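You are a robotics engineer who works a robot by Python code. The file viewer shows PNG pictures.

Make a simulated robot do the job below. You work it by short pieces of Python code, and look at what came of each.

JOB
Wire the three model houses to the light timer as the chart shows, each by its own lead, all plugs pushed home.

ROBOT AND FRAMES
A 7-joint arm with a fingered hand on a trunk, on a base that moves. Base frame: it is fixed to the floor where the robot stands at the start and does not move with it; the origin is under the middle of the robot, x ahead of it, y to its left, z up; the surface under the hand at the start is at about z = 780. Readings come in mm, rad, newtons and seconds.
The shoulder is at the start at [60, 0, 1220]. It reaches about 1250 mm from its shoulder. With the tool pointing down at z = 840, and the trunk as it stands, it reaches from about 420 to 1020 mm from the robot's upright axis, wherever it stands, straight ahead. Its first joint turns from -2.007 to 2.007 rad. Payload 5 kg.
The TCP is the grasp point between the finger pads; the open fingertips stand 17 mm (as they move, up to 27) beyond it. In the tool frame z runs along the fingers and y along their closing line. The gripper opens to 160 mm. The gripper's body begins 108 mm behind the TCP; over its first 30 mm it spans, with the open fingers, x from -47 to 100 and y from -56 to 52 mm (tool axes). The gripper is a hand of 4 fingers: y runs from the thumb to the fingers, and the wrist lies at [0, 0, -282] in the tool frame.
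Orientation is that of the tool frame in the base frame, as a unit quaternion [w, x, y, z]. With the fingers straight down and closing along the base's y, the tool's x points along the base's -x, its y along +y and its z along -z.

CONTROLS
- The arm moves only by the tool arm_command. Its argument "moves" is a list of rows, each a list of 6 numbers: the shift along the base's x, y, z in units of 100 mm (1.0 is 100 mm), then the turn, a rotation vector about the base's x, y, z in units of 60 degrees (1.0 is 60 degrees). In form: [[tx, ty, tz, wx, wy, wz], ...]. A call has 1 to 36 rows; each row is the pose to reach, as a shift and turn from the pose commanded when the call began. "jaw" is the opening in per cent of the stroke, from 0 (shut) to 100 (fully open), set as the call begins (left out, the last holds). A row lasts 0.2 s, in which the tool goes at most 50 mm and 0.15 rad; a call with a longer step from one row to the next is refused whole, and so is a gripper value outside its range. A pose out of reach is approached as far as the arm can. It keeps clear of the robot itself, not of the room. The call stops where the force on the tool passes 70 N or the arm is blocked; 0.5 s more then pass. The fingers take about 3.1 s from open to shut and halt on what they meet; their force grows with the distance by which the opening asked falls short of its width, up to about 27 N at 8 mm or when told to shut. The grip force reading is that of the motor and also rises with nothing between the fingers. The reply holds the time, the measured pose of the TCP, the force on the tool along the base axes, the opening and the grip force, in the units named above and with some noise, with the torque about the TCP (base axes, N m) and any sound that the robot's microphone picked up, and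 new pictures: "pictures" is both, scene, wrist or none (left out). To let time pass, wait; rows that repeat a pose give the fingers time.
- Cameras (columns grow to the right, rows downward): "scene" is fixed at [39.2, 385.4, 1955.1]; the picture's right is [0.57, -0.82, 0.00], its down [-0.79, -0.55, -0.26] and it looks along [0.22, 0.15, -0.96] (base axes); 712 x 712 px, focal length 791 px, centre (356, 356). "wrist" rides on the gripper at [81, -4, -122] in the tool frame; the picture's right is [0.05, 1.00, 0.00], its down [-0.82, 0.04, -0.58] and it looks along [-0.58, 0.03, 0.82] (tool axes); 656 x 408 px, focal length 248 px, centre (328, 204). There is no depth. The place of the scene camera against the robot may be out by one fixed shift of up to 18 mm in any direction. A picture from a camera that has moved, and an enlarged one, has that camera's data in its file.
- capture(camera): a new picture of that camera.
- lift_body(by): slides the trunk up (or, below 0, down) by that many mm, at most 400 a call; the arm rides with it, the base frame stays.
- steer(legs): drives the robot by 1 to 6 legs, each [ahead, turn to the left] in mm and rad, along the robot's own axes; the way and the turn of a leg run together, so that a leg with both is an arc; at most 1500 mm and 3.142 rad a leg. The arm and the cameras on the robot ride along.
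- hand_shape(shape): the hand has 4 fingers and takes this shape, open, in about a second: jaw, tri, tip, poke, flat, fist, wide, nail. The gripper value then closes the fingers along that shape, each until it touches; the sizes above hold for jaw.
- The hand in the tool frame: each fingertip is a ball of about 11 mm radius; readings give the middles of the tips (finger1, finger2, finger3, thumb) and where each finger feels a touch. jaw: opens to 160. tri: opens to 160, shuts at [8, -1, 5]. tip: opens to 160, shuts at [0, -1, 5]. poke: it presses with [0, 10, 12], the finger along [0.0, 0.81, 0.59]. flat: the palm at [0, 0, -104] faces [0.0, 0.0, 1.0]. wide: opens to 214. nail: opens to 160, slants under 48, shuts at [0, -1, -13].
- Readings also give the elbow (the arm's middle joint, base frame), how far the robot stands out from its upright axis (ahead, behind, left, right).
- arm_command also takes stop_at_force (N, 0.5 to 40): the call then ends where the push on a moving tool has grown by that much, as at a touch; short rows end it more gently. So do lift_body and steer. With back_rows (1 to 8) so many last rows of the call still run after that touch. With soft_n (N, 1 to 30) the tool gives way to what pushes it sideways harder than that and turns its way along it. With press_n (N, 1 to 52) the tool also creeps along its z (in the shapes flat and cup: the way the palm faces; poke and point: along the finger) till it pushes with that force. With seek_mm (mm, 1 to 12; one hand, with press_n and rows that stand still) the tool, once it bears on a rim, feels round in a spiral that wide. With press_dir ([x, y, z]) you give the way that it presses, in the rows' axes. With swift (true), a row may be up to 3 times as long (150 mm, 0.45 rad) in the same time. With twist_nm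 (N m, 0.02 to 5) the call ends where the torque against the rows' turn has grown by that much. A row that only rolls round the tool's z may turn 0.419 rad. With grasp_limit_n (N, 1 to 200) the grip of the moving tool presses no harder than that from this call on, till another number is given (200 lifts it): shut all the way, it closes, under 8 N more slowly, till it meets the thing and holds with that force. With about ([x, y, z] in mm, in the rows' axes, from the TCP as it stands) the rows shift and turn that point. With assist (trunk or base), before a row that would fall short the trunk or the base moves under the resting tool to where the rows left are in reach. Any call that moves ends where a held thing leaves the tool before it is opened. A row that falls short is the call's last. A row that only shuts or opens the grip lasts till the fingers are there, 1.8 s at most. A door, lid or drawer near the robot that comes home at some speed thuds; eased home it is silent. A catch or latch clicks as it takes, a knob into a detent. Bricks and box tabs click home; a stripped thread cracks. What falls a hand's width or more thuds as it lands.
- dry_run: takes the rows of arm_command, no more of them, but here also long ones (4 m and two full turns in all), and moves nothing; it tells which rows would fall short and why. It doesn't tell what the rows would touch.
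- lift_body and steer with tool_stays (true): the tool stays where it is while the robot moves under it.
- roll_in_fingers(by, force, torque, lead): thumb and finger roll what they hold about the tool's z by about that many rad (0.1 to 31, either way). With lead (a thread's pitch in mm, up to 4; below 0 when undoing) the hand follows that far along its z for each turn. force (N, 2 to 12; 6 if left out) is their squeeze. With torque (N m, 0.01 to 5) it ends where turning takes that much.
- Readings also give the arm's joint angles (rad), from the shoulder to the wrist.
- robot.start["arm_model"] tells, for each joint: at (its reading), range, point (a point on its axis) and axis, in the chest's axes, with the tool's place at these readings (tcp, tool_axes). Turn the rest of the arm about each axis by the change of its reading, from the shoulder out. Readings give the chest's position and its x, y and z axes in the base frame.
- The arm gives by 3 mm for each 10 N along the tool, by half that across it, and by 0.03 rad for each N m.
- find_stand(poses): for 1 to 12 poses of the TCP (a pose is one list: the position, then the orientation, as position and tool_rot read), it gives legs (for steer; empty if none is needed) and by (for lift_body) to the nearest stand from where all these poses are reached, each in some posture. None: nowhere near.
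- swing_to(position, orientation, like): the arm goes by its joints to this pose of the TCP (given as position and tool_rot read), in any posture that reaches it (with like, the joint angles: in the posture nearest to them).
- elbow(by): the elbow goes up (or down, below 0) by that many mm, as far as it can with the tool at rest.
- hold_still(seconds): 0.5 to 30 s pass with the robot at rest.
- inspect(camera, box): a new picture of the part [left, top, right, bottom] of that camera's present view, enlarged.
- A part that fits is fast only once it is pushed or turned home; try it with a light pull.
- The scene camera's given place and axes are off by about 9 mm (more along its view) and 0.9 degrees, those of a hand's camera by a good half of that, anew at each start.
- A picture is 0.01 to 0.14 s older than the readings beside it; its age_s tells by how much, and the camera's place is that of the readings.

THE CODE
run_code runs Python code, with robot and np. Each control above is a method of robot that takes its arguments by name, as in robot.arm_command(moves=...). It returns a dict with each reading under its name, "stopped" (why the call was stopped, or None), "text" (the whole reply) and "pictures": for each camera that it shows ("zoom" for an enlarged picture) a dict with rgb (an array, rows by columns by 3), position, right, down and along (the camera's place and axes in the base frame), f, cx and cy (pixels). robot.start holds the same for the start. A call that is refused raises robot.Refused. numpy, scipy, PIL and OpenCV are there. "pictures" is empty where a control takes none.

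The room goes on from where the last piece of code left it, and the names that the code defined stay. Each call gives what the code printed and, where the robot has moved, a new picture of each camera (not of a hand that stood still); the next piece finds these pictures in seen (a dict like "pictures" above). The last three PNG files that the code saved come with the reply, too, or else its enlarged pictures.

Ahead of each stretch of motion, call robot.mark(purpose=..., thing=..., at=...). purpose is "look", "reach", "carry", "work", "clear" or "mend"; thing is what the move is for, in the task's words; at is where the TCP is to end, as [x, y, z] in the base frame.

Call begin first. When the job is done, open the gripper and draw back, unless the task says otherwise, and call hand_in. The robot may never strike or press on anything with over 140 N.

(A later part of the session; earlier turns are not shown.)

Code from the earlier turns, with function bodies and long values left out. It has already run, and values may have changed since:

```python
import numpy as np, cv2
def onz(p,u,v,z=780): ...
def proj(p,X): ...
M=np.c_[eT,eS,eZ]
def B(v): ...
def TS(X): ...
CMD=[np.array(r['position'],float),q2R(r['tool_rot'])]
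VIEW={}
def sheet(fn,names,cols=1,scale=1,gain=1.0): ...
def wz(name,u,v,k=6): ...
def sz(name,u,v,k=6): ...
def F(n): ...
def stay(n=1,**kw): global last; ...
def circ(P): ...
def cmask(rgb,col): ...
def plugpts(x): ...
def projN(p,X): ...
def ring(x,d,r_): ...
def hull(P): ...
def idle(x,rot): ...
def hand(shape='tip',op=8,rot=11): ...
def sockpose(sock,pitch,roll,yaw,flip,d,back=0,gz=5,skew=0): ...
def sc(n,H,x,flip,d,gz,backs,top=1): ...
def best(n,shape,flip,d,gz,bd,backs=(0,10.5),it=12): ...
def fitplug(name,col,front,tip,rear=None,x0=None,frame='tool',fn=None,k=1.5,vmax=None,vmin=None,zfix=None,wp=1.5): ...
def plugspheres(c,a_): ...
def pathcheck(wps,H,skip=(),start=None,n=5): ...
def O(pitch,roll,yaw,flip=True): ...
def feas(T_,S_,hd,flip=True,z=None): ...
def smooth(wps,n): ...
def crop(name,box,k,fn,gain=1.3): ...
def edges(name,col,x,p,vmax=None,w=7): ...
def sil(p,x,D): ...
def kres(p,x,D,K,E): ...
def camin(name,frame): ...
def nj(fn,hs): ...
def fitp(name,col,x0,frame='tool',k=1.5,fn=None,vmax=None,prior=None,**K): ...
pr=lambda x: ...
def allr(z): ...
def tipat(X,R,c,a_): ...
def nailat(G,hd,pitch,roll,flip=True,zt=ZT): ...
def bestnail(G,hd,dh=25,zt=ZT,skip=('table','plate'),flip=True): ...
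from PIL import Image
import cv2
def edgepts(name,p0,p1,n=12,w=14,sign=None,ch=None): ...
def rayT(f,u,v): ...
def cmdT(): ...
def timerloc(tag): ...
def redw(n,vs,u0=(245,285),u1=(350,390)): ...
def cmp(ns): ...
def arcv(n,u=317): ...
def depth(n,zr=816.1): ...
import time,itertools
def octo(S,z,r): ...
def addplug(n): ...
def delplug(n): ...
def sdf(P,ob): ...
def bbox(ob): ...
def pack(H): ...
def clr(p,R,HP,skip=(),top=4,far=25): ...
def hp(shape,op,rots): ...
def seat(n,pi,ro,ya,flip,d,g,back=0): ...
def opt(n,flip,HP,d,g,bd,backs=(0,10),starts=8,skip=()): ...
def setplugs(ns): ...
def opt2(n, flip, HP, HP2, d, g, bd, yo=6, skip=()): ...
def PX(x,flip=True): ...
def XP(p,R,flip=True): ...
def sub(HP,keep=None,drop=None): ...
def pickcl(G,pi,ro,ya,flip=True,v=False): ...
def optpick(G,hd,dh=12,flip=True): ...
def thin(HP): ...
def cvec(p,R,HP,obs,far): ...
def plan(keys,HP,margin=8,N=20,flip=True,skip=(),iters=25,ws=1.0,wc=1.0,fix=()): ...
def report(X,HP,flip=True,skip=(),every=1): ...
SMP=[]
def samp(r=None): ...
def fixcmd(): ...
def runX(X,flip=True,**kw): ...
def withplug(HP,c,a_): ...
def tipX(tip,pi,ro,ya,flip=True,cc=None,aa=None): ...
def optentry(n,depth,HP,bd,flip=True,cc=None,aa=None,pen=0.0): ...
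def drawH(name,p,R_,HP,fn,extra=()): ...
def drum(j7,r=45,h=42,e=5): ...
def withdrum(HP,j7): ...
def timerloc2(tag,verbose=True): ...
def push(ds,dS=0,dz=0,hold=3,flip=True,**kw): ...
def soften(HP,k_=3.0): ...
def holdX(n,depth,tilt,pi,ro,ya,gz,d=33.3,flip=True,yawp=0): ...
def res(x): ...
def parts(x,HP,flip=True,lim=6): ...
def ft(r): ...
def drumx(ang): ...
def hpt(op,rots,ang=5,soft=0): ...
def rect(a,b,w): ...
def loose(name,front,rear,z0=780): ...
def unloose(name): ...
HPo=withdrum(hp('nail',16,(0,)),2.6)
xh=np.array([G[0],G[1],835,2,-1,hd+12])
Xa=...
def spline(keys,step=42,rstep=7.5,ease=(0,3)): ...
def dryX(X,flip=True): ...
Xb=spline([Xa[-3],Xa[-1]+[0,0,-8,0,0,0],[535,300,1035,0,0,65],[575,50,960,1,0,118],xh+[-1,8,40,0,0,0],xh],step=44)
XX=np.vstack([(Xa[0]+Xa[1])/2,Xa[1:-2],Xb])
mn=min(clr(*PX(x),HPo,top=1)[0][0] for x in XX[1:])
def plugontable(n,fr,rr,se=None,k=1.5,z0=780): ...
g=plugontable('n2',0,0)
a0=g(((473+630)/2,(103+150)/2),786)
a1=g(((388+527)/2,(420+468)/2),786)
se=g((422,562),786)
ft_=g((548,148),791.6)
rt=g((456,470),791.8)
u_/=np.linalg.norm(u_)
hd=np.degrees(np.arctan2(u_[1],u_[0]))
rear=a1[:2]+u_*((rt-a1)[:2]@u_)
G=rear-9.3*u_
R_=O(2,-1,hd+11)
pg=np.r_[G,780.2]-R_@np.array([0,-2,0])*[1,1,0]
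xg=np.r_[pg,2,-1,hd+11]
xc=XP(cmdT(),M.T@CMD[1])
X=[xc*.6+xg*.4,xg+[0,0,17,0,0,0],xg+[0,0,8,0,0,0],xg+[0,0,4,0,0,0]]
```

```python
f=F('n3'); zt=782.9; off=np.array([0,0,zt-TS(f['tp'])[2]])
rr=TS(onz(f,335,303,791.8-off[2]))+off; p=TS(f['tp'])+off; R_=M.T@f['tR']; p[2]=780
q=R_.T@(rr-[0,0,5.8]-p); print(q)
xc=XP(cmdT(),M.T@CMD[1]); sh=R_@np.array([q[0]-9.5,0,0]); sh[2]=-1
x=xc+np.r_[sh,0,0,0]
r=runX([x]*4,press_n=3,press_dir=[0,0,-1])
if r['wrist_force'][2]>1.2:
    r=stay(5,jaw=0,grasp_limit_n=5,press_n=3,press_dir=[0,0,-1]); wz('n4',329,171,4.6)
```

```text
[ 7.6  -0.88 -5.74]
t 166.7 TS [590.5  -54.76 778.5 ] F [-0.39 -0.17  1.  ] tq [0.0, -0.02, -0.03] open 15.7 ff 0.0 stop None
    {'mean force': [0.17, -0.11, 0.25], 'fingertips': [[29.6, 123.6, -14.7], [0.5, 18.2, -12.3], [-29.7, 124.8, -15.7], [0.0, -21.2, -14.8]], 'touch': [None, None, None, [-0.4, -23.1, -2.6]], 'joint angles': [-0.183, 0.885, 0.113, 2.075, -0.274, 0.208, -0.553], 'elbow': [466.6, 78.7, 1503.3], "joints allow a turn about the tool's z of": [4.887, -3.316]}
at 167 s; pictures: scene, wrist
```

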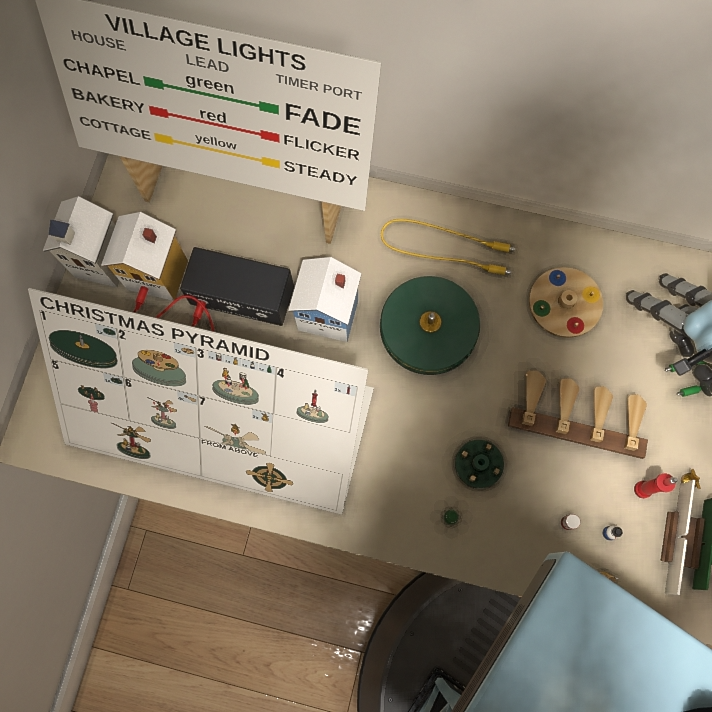

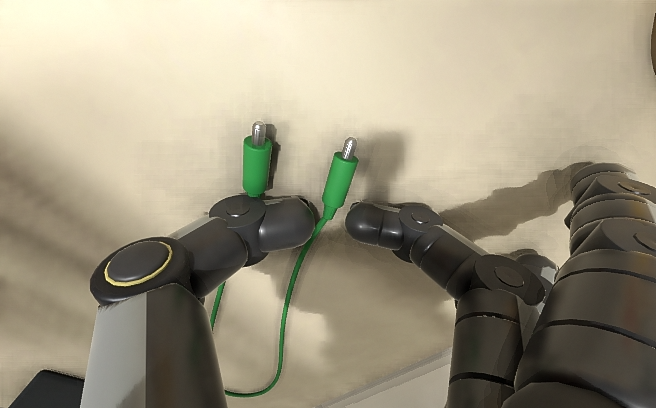

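```python
r=stay(2,press_n=3,press_dir=[0,0,-1])
r=stay(5,jaw=0,grasp_limit_n=5,press_n=3,press_dir=[0,0,-1]); wz('n4',329,171,4.6)
```

```text
t 167.3 TS [590.34 -54.91 778.8 ] F [-0.15 -0.69  2.6 ] tq [-0.06, 0.06, -0.03] open 16.3 ff 0.1 stop None
    {'mean force': [-0.55, 0.14, 2.05], 'fingertips': [[29.6, 123.6, -14.7], [0.5, 18.2, -12.3], [-29.7, 124.8, -15.7], [-0.1, -21.3, -13.8]], 'touch': [None, None, None, [-1.8, -21.4, -1.9]], 'joint angles': [-0.183, 0.885, 0.113, 2.075, -0.274, 0.209, -0.552], 'elbow': [465.0, 79.5, 1505.8], "joints allow a turn about the tool's z of": [4.887, -3.316]}
t 169.4 TS [592.16 -52.93 779.8 ] F [1.73 2.02 6.6 ] tq [0.44, -0.52, 0.01] open 0.0 ff 5.3 stop None
    {'mean force': [0.15, 0.61, 3.48], 'fingertips': [[29.7, 111.3, -5.2], [0.3, 8.9, -11.3], [-30.2, 113.8, -5.7], [0.4, -14.2, -14.3]], 'touch': [[30.7, 110.7, 4.5], [2.0, 1.0, -7.9], [-31.0, 114.6, 1.7], [1.0, -3.5, -7.7]], 'joint angles': [-0.169, 0.883, 0.126, 2.082, -0.274, 0.188, -0.559], 'elbow': [466.7, 74.5, 1504.8], "joints allow a turn about the tool's z of": [4.887, -3.316]}
at 170 s; pictures: scene, wrist, 451_zoom.png
```

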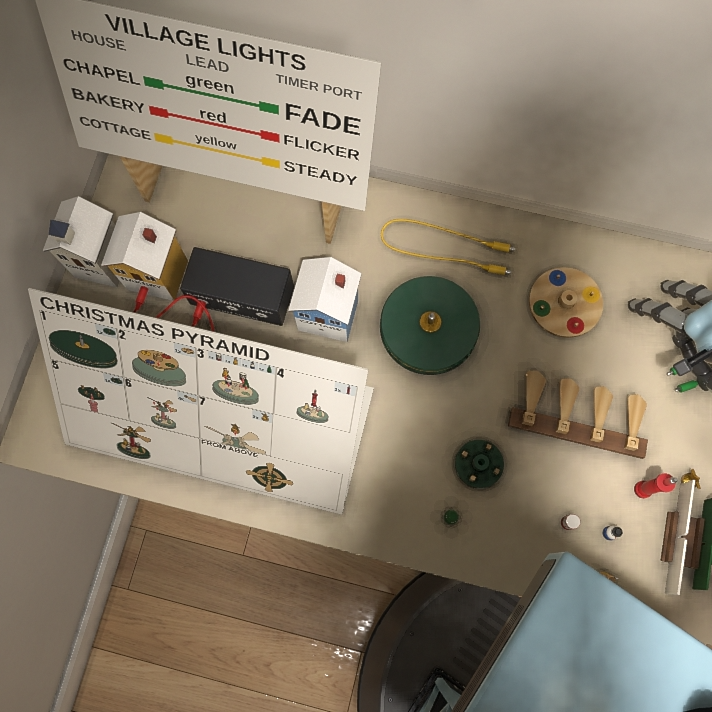

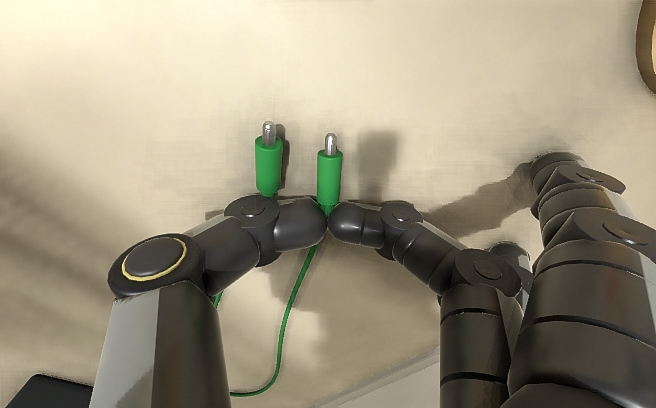

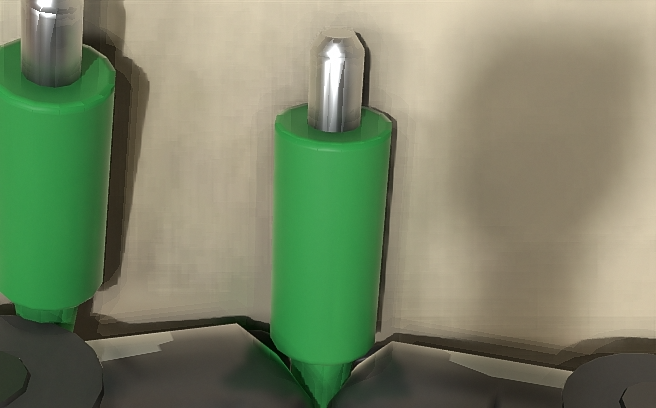

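```python
unloose('g2')
robot.mark(purpose='carry',thing='green lead to timer port FADE',at=list(B([460,633,813])))
xc=XP(cmdT(),M.T@CMD[1]); print(xc)
r=runX([xc+[0,-0.5*i*i*0.5,8*i,0,0,0] for i in (1,2,3,4)])
SMP.clear(); samp(); fixcmd()
wz('n5',329,171,4.6); sheet('o.png',['n5'],scale=1.5,gain=1.1)
```

```text
[590.5  -54.76 778.5    2.06  -0.66 131.  ]
t 170.9 TS [591.65 -58.51 810.5 ] F [-0.03  0.76 -0.6 ] tq [0.01, 0.03, -0.01] open 0.0 ff 4.5 stop None
    {'fingertips': [[30.3, 99.8, 1.5], [0.3, 8.9, -11.3], [-30.0, 100.6, 2.4], [0.4, -14.2, -14.3]], 'touch': [None, [1.0, 0.5, -8.6], None, [0.5, -4.1, -7.2]], 'joint angles': [-0.157, 0.822, 0.136, 2.094, -0.271, 0.253, -0.562], 'elbow': [449.5, 68.5, 1526.0], "joints allow a turn about the tool's z of": [4.887, -3.316]}
n 2 last [ 0.6  1.4  1.2  0.  -0.1 -0.1] [ 1.1  0.3  0.  -0.1 -0.1 -0. ] mean [ 0.88  0.84  0.6  -0.01 -0.11 -0.06]
cmd [591.38 -57.92 811.1    1.98  -0.74 130.94]
at 171 s; pictures: scene, wrist, o.png
```

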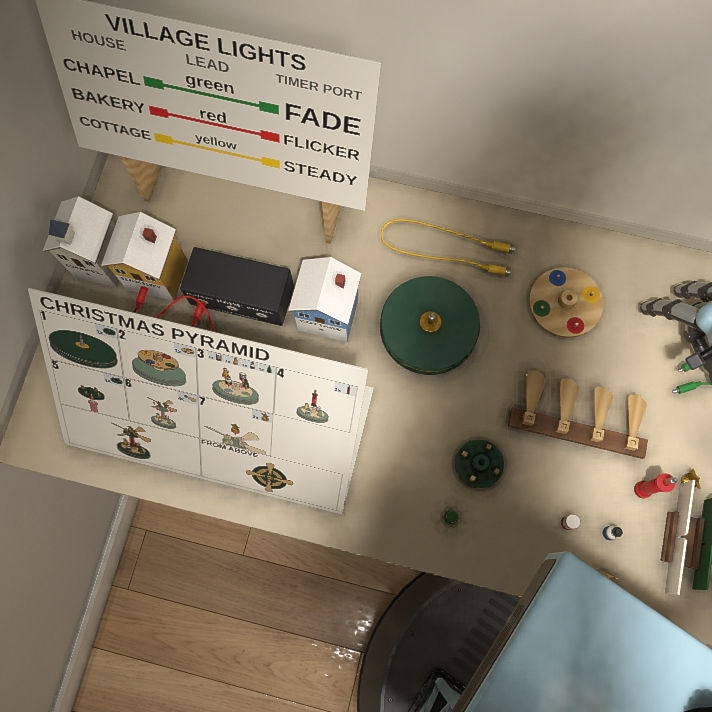

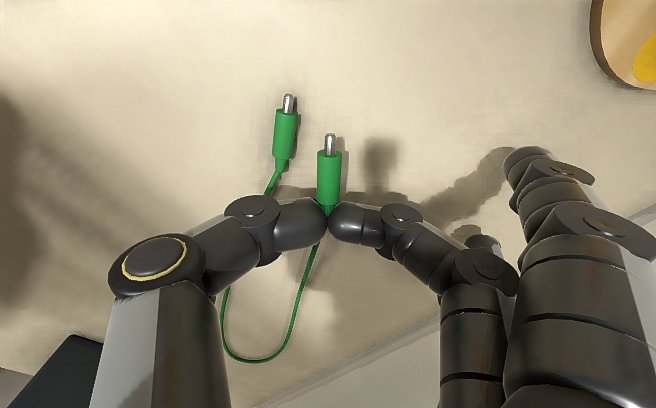

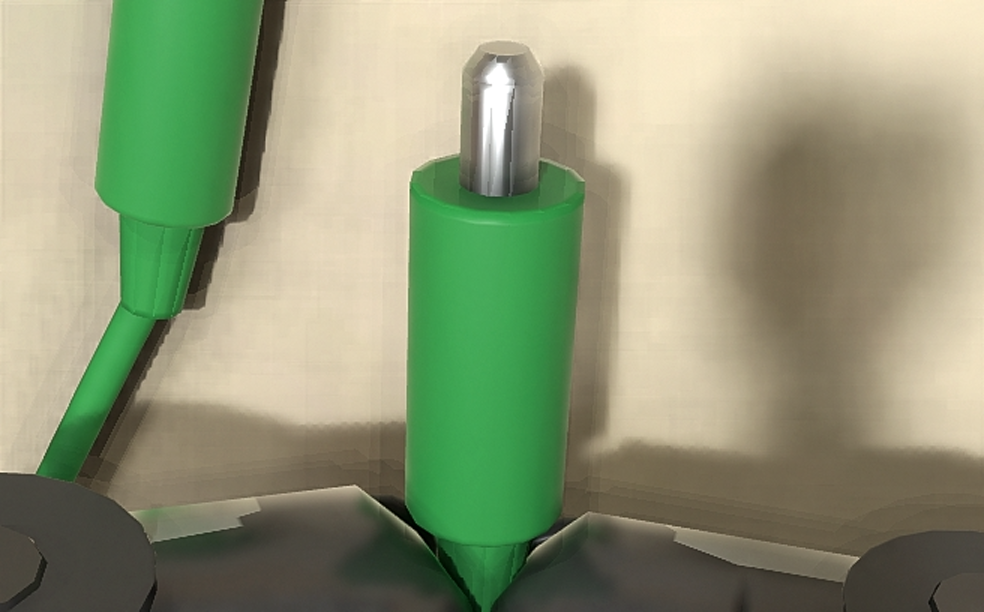

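```python
c,a_,xx=fitp('n5','green',[36,-2,-4,0,0.02],fn='o.png',base=(499,196),rim=(497,216),tip=(503,48),rear=(482,545))
xc=XP(cmdT(),M.T@CMD[1])
keys=[xc,[592,-95,900,2,0,128],[590,-135,1050,2,0,115],[578,-135,1220,2,0,95],[562,-95,1345,2,0,75],[552,-62,1400,2,0,62],[548,-45,1432,2,0,55]]
XL=spline(keys,step=40,ease=(2,4)); print(len(XL))
dryX(XL);
f=F('n0'); print([TS(onz(f,u,v,782)).round() for u,v in [(255,341),(228,310),(287,305),(232,275),(293,252)]])
```

```text
n5 front [34.86, -2.64, -3.21] yaw -0.6 pitch 3.6 tip [43.84, -2.73, -2.66] d35 [-0.1, -2.3, -5.4] n 125 cost 13.1 k [-0.96  0.7   0.33  1.54 -0.91] sd [0.11, 0.02, 0.25] [0.1  0.49]
20
every row is in reach
fingertips at the last pose, as now bent (base frame): [[632.0, 156.0, 1429.0], [536.0, 149.0, 1442.0], [618.0, 98.0, 1427.0], [514.0, 154.0, 1444.0]]
[array([ 694., -294.,  782.]), array([ 633., -261.,  782.]), array([ 675., -208.,  782.]), array([ 604., -208.,  782.]), array([ 627., -142.,  782.])]
at 171 s; pictures: scene, wrist, o.png
```

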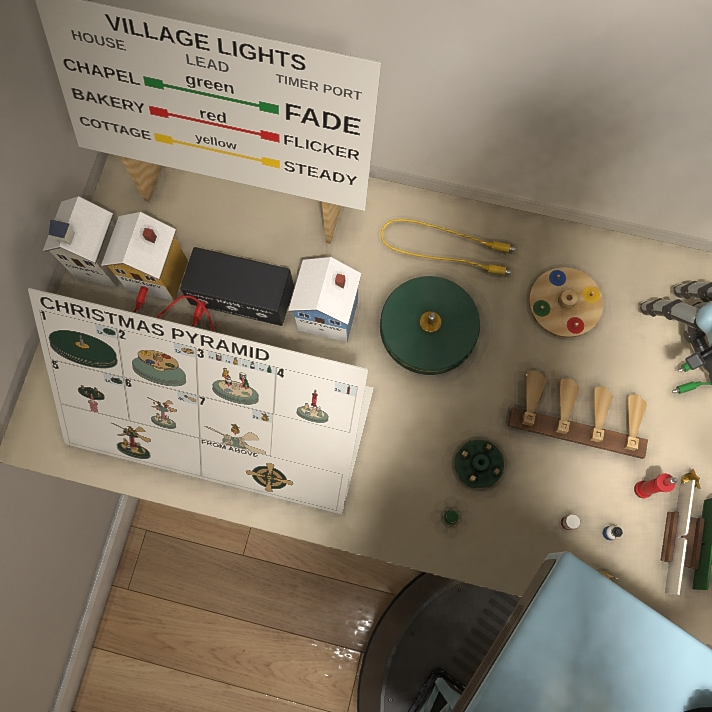

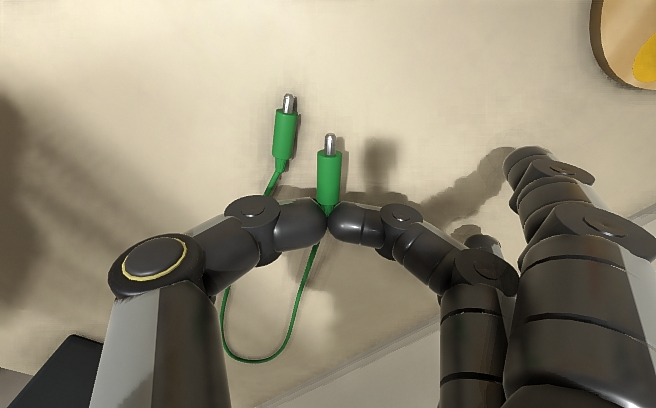

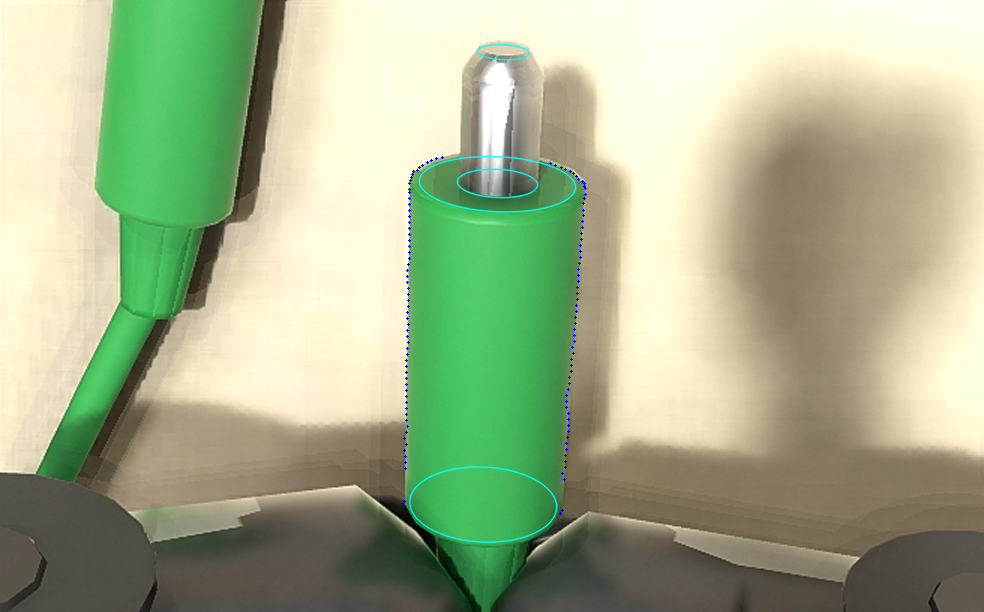

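```python
keys=[xc,[598,-95,900,2,0,128],[605,-145,1050,2,0,115],[595,-145,1220,2,0,95],[572,-105,1360,2,0,75],[558,-72,1430,2,0,62],[553,-60,1475,2,0,55]]
XL=spline(keys,step=42,ease=(2,4)); print(len(XL))
r=runX(XL); samp()
sz('o_s',640,330,2); wz('o_w',328,100,2)
```

```text
20
t 175.3 TS [ 554.7   -62.05 1474.  ] F [ 1.23 -0.14 -0.7 ] tq [0.03, -0.02, -0.01] open 0.0 ff 3.1 stop None
    {'fingertips': [[30.2, 106.1, -1.1], [0.5, 7.5, -12.2], [-30.3, 105.3, -1.4], [0.4, -14.2, -14.3]], 'touch': [None, [2.1, -0.1, -6.4], None, [2.5, -4.1, -6.2]], 'joint angles': [-0.042, -0.021, 0.22, 1.606, 0.035, 1.536, 0.511], 'elbow': [90.1, 9.3, 1719.2], "joints allow a turn about the tool's z of": [2.443, -3.491]}
n 4 last [ 0.9  0.7  0.5 -0.1 -0.2 -0.1] [ 1.7 -2.  -1.   0.1 -0.1 -0.1] mean [ 0.64 -0.34 -0.13  0.   -0.09 -0.06]
at 177 s; pictures: scene, wrist, 463_zoom.png, 464_zoom.png
```

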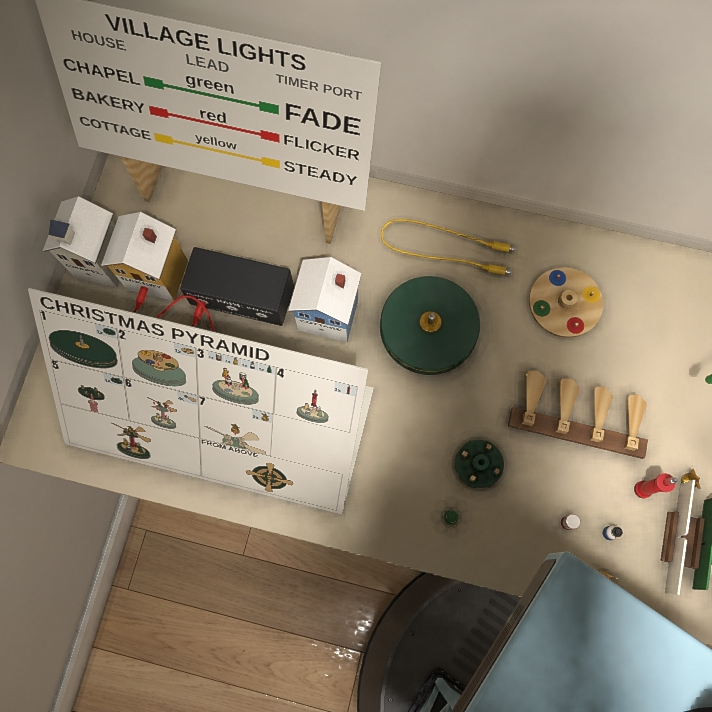

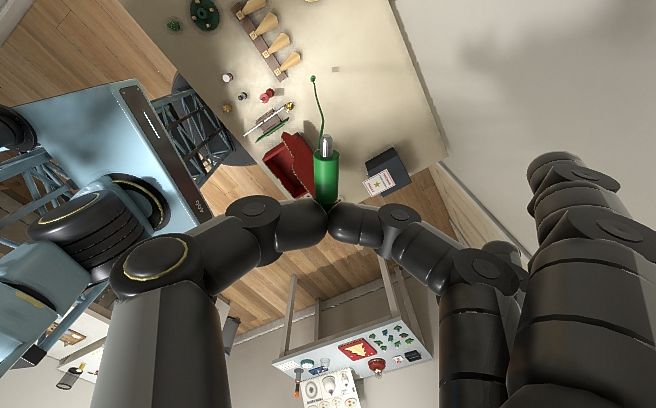

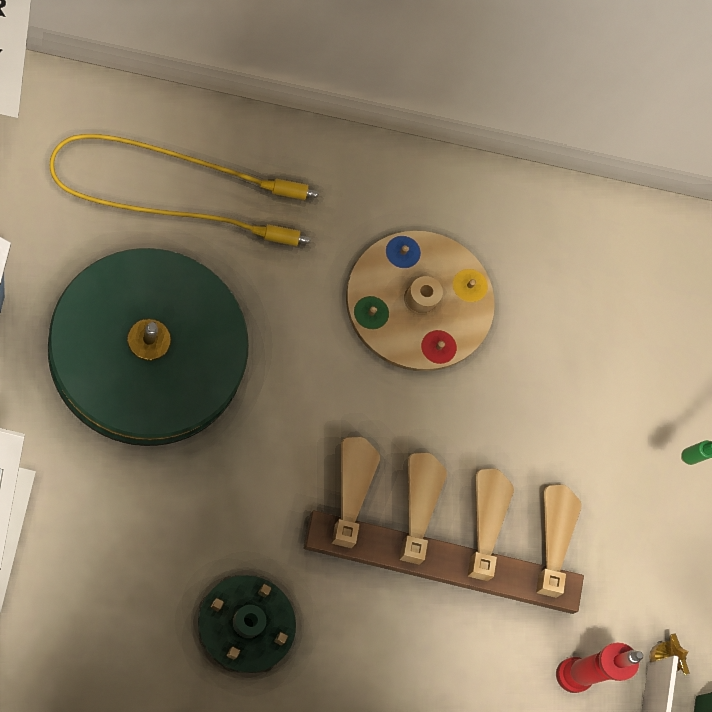

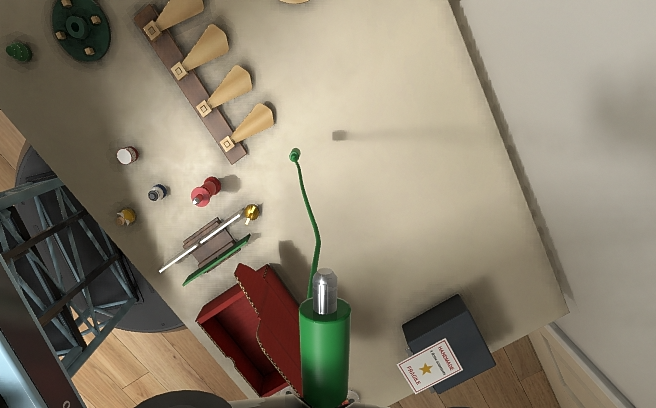

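```python
def tri2(obs):
    A=np.zeros((3,3));b=np.zeros(3)
    for n,u,v in obs:
        o,d=rayT(F(n),u,v); P=np.eye(3)-np.outer(d,d); A+=P; b+=P@o
    X=np.linalg.solve(A,b)
    return X,[round(float(np.linalg.norm(np.cross(X-rayT(F(n),u,v)[0],rayT(F(n),u,v)[1]))),1) for n,u,v in obs]
print(tri2([('o_s',687,457),('o_w',294,154)]), cmdT())
for i in range(3):
    wz('o_w2',311,75,6); im=VIEW['o_w2']['rgb'].astype(int); m=(im[...,1]-im[...,0]>25)&(im[...,1]-im[...,2]>15)
    ys,xs=np.nonzero(m[:300]); j=ys<ys.min()+35; print(xs[j].mean().round(1),ys[j].mean().round(1))
    time.sleep(0.3)
```

```text
(array([523.93, -31.59, 893.8 ]), [3.9, 3.9]) [ 553.  -60. 1475.]
383.5 272.2
384.1 273.1
384.0 273.2
at 179 s; pictures: 466_zoom.png, 467_zoom.png, 468_zoom.png
```

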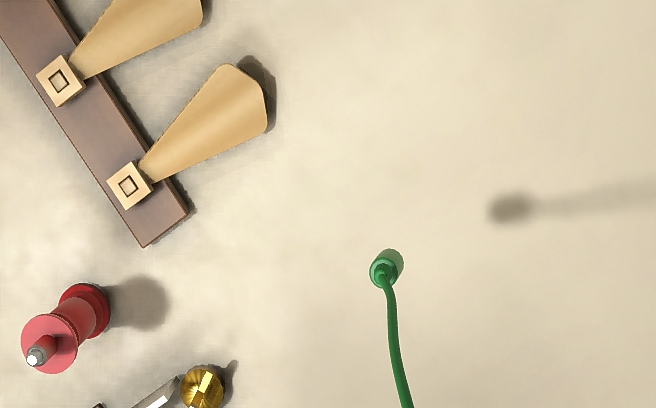

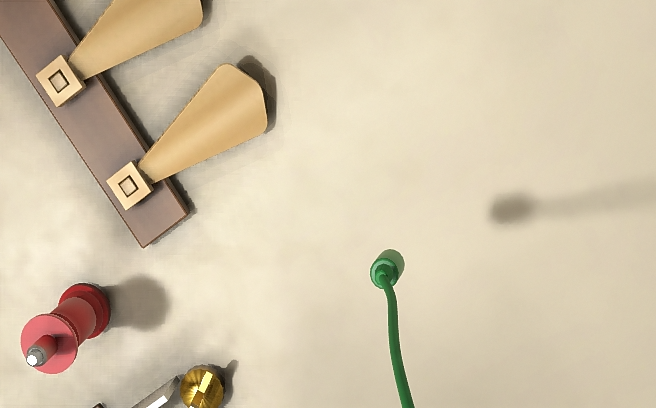

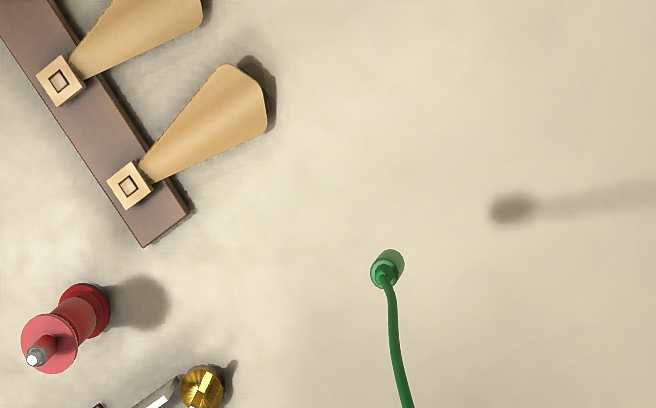

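```python
f=F('o_w2'); g2=TS(onz(f,384,273,915)); xc=XP(cmdT(),M.T@CMD[1]); R_=PX(xc)[1]
offT=R_.T@(g2-TS(f['tp'])); print(g2,offT)
Rn=O(2,0,0); tgt=np.array([500,338,0])-Rn@offT*[1,1,0]; print(tgt)
xt=np.r_[tgt[:2],1418,2,0,0]
XL=spline([xc,[552,40,1468,2,0,43],[540,200,1450,2,0,18],[xt[0]+1,xt[1]-25,1430,2,0,2],xt],step=36,ease=(4,6)); print(len(XL))
r=runX(XL); samp()
sz('o_s2',420,350,4); wz('o_w3',328,60,4)
```

```text
[531.51 -63.5  915.  ] [-35.7  -16.03 559.46]
[516.16 321.97   0.  ]
16
t 183.0 TS [ 514.35  323.99 1416.8 ] F [ 1.    0.37 -0.2 ] tq [0.01, 0.02, 0.0] open 0.0 ff 3.1 stop None
    {'fingertips': [[30.4, 108.9, -3.3], [0.5, 7.5, -12.2], [-29.8, 108.5, -3.2], [-0.3, -12.7, -13.9]], 'touch': [None, [1.2, -0.5, -5.0], None, [3.5, -4.0, -6.3]], 'joint angles': [-0.49, 0.143, 0.597, 1.571, -0.099, 1.426, 2.3], 'elbow': [142.8, 70.9, 1708.7], "joints allow a turn about the tool's z of": [0.698, -6.109]}
n 6 last [-1.7  2.5 -1.4  0.2  0.1  0.2] [-1.8  2.  -1.2  0.3  0.2  0.2] mean [-0.15  0.53 -0.52  0.08  0.    0.03]
at 184 s; pictures: scene, wrist, 472_zoom.png, 473_zoom.png
```

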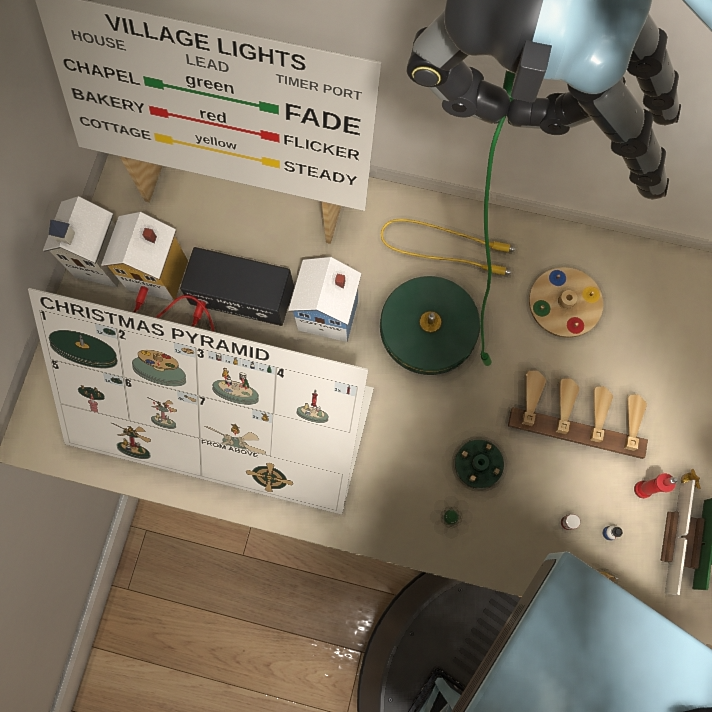

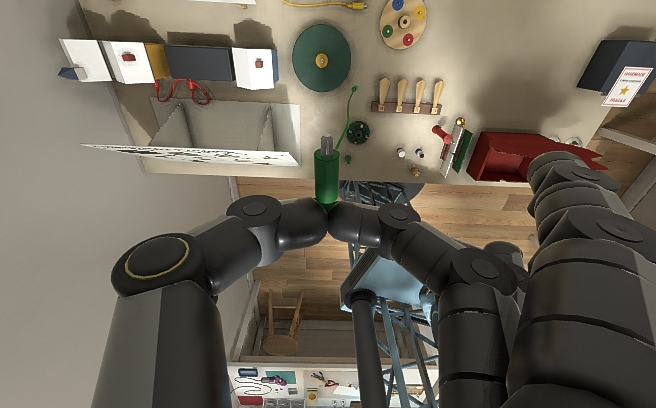

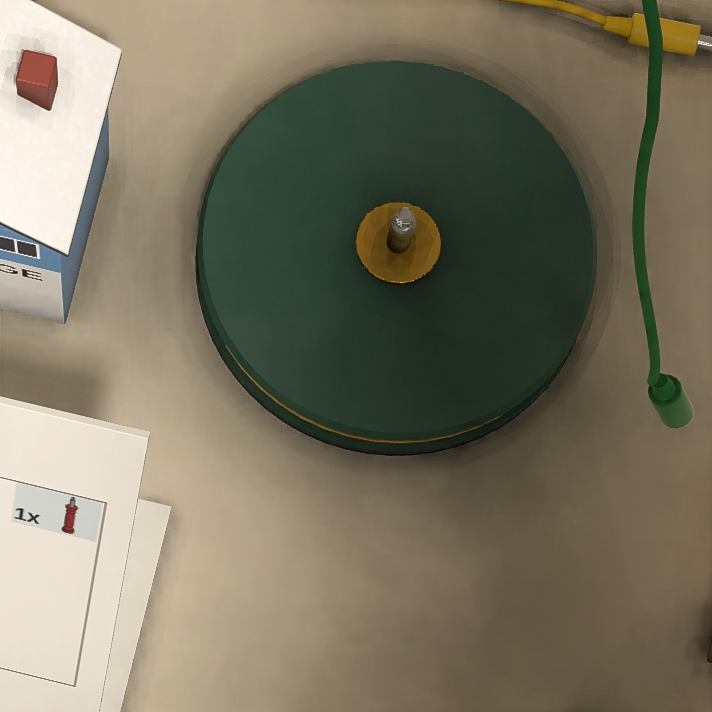

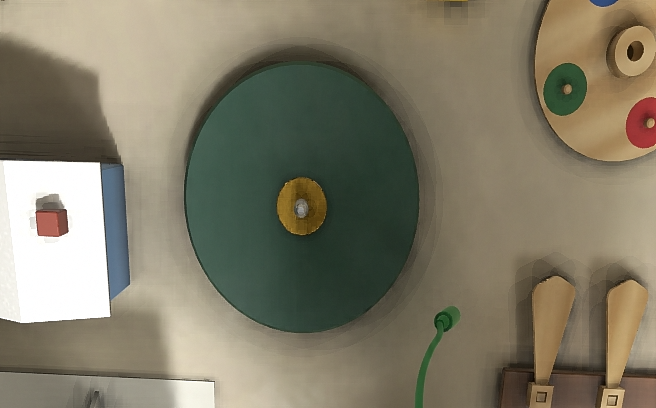

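```python
def findg(im,box=(300,40,380,125)):
    return None
def g2pos():
    r=robot.inspect(camera='scene',box=[340,280,520,460]); P=r['pictures']['zoom']; VIEW['tmp']=dict(P,cam='scene',pos=VIEW['o_s2']['pos'],R=VIEW['o_s2']['R'])
    im=P['rgb'].astype(float); g=im[...,1]; m=(g>1.45*im[...,0])&(g>1.3*im[...,2])&(g>70)
    m=cv2.morphologyEx(m.astype(np.uint8),cv2.MORPH_OPEN,np.ones((17,17),np.uint8))
    ys,xs=np.nonzero(m)
    if len(xs)<10: return None,P
    return TS(onz(F('tmp'),xs.mean(),ys.mean(),850))[:2].round(1),P
ims=[]
for i in range(6):
    r=robot.hold_still(seconds=0.5); q,P=g2pos(); print(r['time'],q); ims.append(cv2.resize(P['rgb'],(356,356)))
Image.fromarray(np.vstack([np.hstack(ims[:3]),np.hstack(ims[3:])])).save('o.png')
```

```text
187.4 None
188.4 None
189.4 None
189.9 None
190.4 None
190.9 [491.3 326.1]
at 191 s; pictures: scene, wrist, o.png
```

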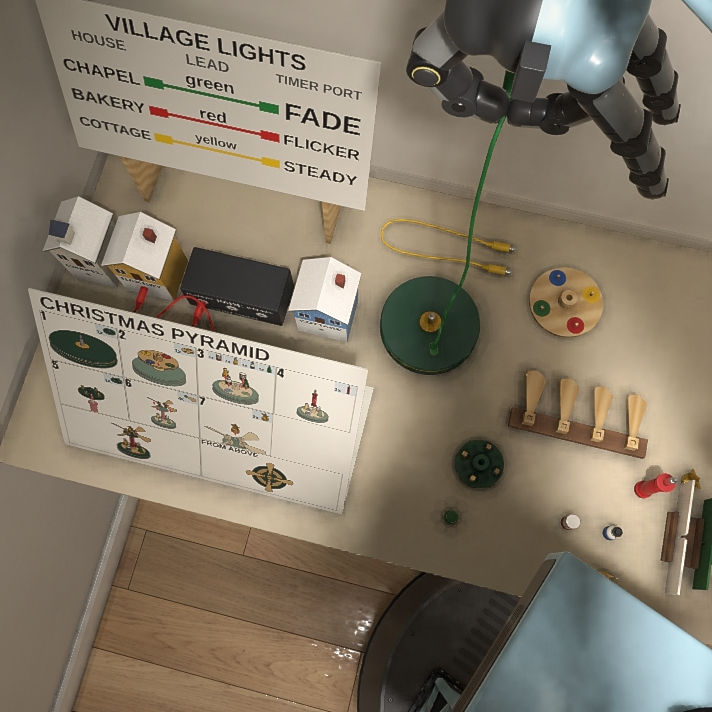

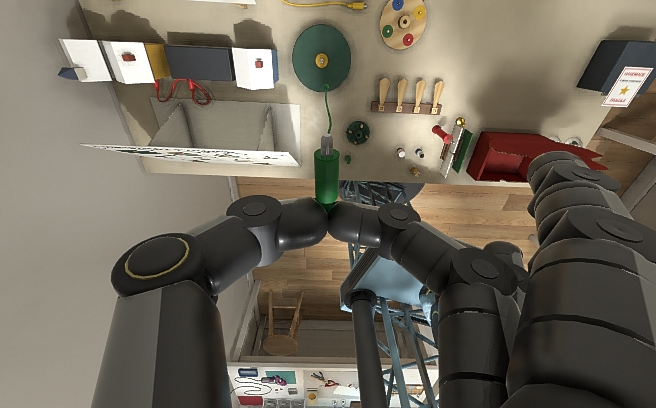

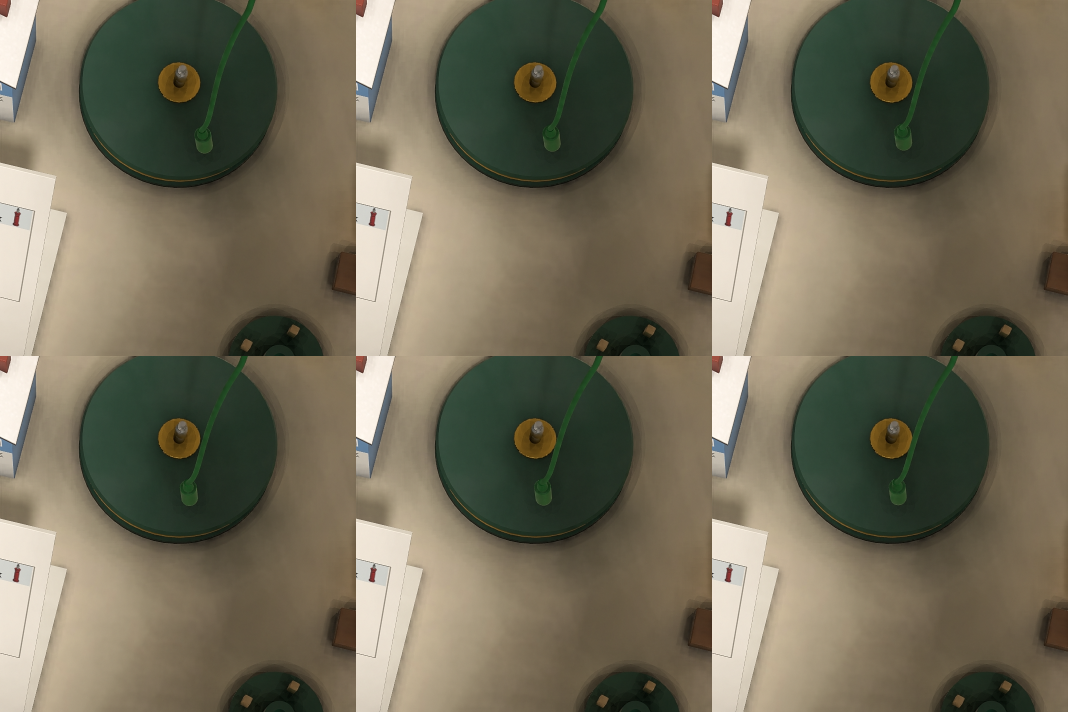

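```python
sz('o_s3',432,348,6); wz('o_w4',326,85,6)
a=np.clip(VIEW['o_s3']['rgb'][206:506,206:506].astype(float)*2.2,0,255).astype(np.uint8); b=np.clip(VIEW['o_w4']['rgb'][54:354,178:478].astype(float)*2.2,0,255).astype(np.uint8)
Image.fromarray(np.hstack([a,b])).resize((1500,750),Image.LANCZOS).save('o.png')
```

```text
at 191 s; pictures: o.png
```

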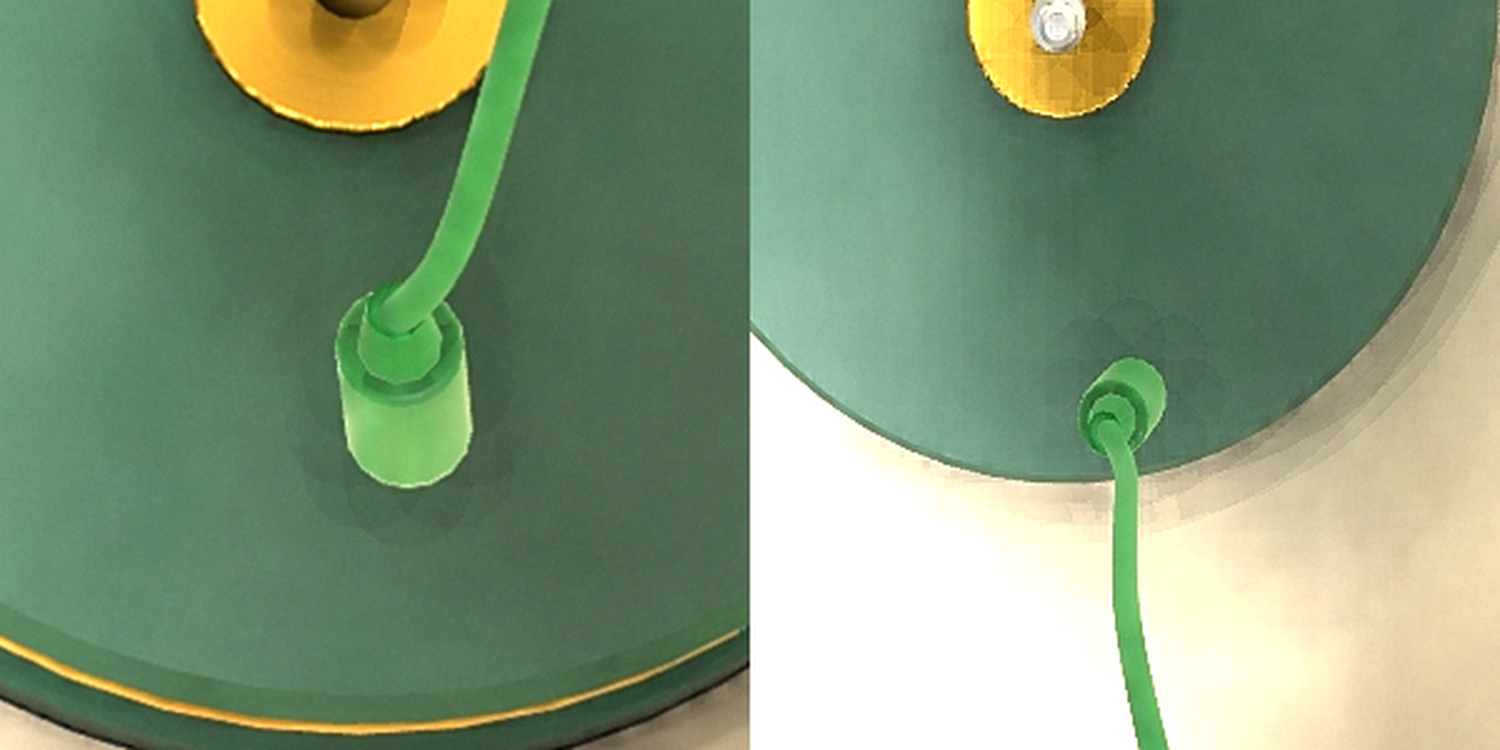

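```python
S_=lambda u,v:('o_s3',206+u/2.5,206+v/2.5); W_=lambda u,v:('o_w4',178+(u-750)/2.5,54+v/2.5)
print('rear',tri2([S_(400,345),W_(1113,418)])); print('front',tri2([S_(409,428),W_(1133,394)]))
print('washer',tri2([S_(358,-22),W_(1062,12)]))
f=F('o_s3')
for z in (825,835,845): print(z,TS(onz(f,*S_(409,428)[1:],z)),TS(onz(F('o_w4'),*W_(1133,394)[1:],z)))
print(TS(onz(f,*S_(370,698)[1:],805)),TS(onz(f,*S_(358,-22)[1:],806)))
```

```text
rear (array([495.48, 329.54, 865.2 ]), [0.5, 0.5])
front (array([495.57, 326.34, 839.06]), [0.4, 0.4])
washer (array([549.53, 340.82, 805.74]), [0.5, 0.5])
825 [499.72 325.63 825.  ] [493.61 326.67 825.  ]
835 [496.76 325.85 835.  ] [495.02 326.73 835.  ]
845 [493.8  326.06 845.  ] [496.42 326.79 845.  ]
[477.99 322.91 805.  ] [549.41 340.28 806.  ]
at 191 s; pictures: none, as the robot has not moved
```

```python
xc=XP(cmdT(),M.T@CMD[1])
robot.mark(purpose='carry',thing='free green plug onto the rim of the green base',at=list(B([470,318,1345])))
X=[xc+[20,-3,0,0,0,3],xc+[48,-7,-3,0,0,8],xc+[62,-9,-8,0,0,13]]+[xc+[66,-10,-12,0,0,16]]*5+[xc+[58,-8,-16,0,0,18],xc+[45,-7,-19,0,0,20],xc+[36,-7,-21,0,0,20]]
r=runX(X)
def look2(tag,su=432,sv=340):
    sz(tag+'s',su,sv,6); f=F(tag+'s')
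    w=robot.capture(camera='wrist')['pictures']['wrist']; u,v=proj(w,B([510,322,810])); wz(tag+'w',u,v,6)
    a=np.clip(VIEW[tag+'s']['rgb'][106:606,106:606].astype(float)*2,0,255).astype(np.uint8); b=np.clip(VIEW[tag+'w']['rgb'][:,124:532].astype(float)*2,0,255).astype(np.uint8)
    Image.fromarray(np.hstack([cv2.resize(a,(750,750),interpolation=cv2.INTER_CUBIC),cv2.resize(b,(750,750),interpolation=cv2.INTER_CUBIC)])).save('o.png')
    global S_,W_
    S_=lambda u,v:(tag+'s',106+u/1.5,106+v/1.5); W_=lambda u,v:(tag+'w',124+(u-750)*408/750,v*408/750)
look2('q1')
```

```text
t 193.6 TS [ 550.87  313.68 1394.7 ] F [ 1.1 -0.2 -0.7] tq [0.0, 0.03, 0.0] open 0.0 ff 3.1 stop None
    {'fingertips': [[30.1, 109.7, -3.8], [0.4, 7.8, -10.5], [-29.9, 110.0, -3.8], [0.1, -13.2, -13.6]], 'touch': [None, [1.7, -0.3, -5.1], None, [2.4, -4.5, -5.7]], 'joint angles': [-0.449, 0.199, 0.613, 1.56, -0.131, 1.386, 1.934], 'elbow': [170.8, 79.3, 1702.9], "joints allow a turn about the tool's z of": [1.047, -5.76]}
at 194 s; pictures: scene, wrist, o.png
```

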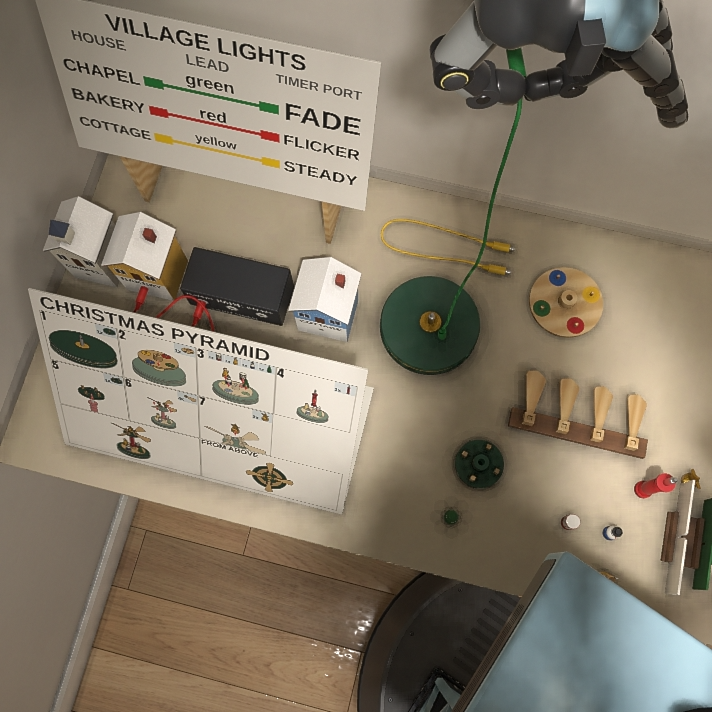

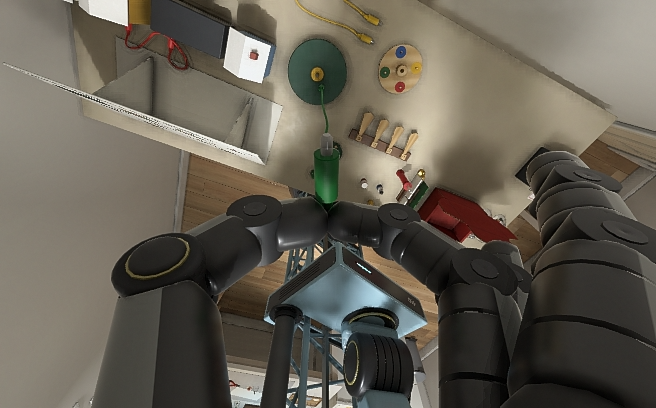

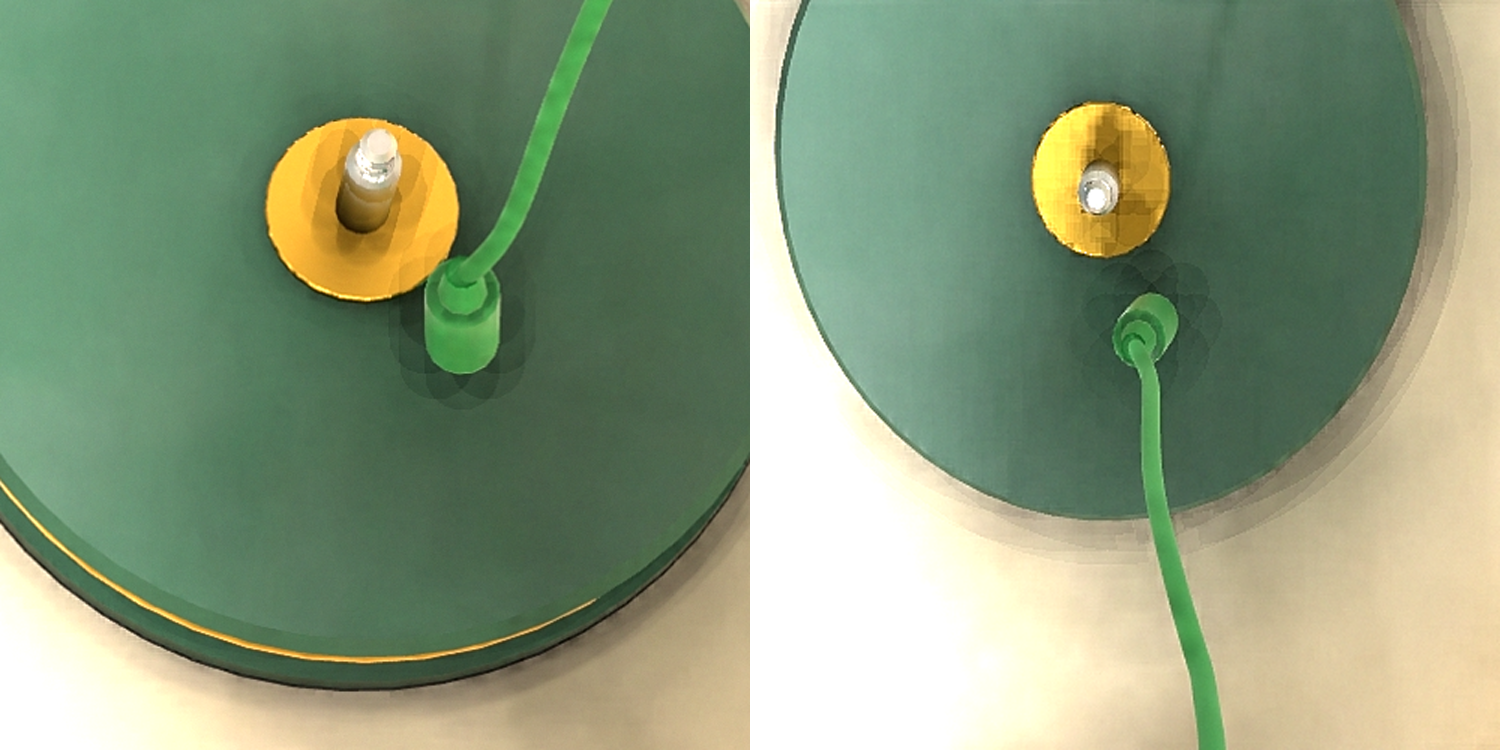

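```python
xc=XP(cmdT(),M.T@CMD[1])
X=[xc+d for d in ([-8,0,-4,0,0,0],[-28,-1,-7,0,0,0],[-52,-2,-10,0,0,0],[-74,-3,-14,0,0,0],[-90,-4,-20,0,0,0],[-100,-4,-27,0,0,0],[-107,-4,-35,0,0,0],[-112,-4,-43,0,0,0],[-116,-4,-51,0,0,0],[-119,-4,-58,0,0,0],[-121,-4,-64,0,0,0])]
r=runX(X); look2('q2')
```

```text
t 196.5 TS [ 430.58  310.92 1332.2 ] F [-0.49  0.4   0.6 ] tq [-0.01, -0.01, -0.04] open 0.0 ff 2.8 stop None
    {'fingertips': [[30.1, 109.7, -3.8], [0.4, 7.8, -10.5], [-29.9, 110.0, -3.8], [0.1, -13.2, -13.6]], 'touch': [None, [1.7, 0.4, -4.4], None, [3.2, -4.2, -5.8]], 'joint angles': [-0.457, -0.005, 0.637, 1.899, -0.014, 1.215, 1.962], 'elbow': [77.7, 35.0, 1717.7], "joints allow a turn about the tool's z of": [1.047, -4.887]}
at 197 s; pictures: scene, wrist, o.png
```

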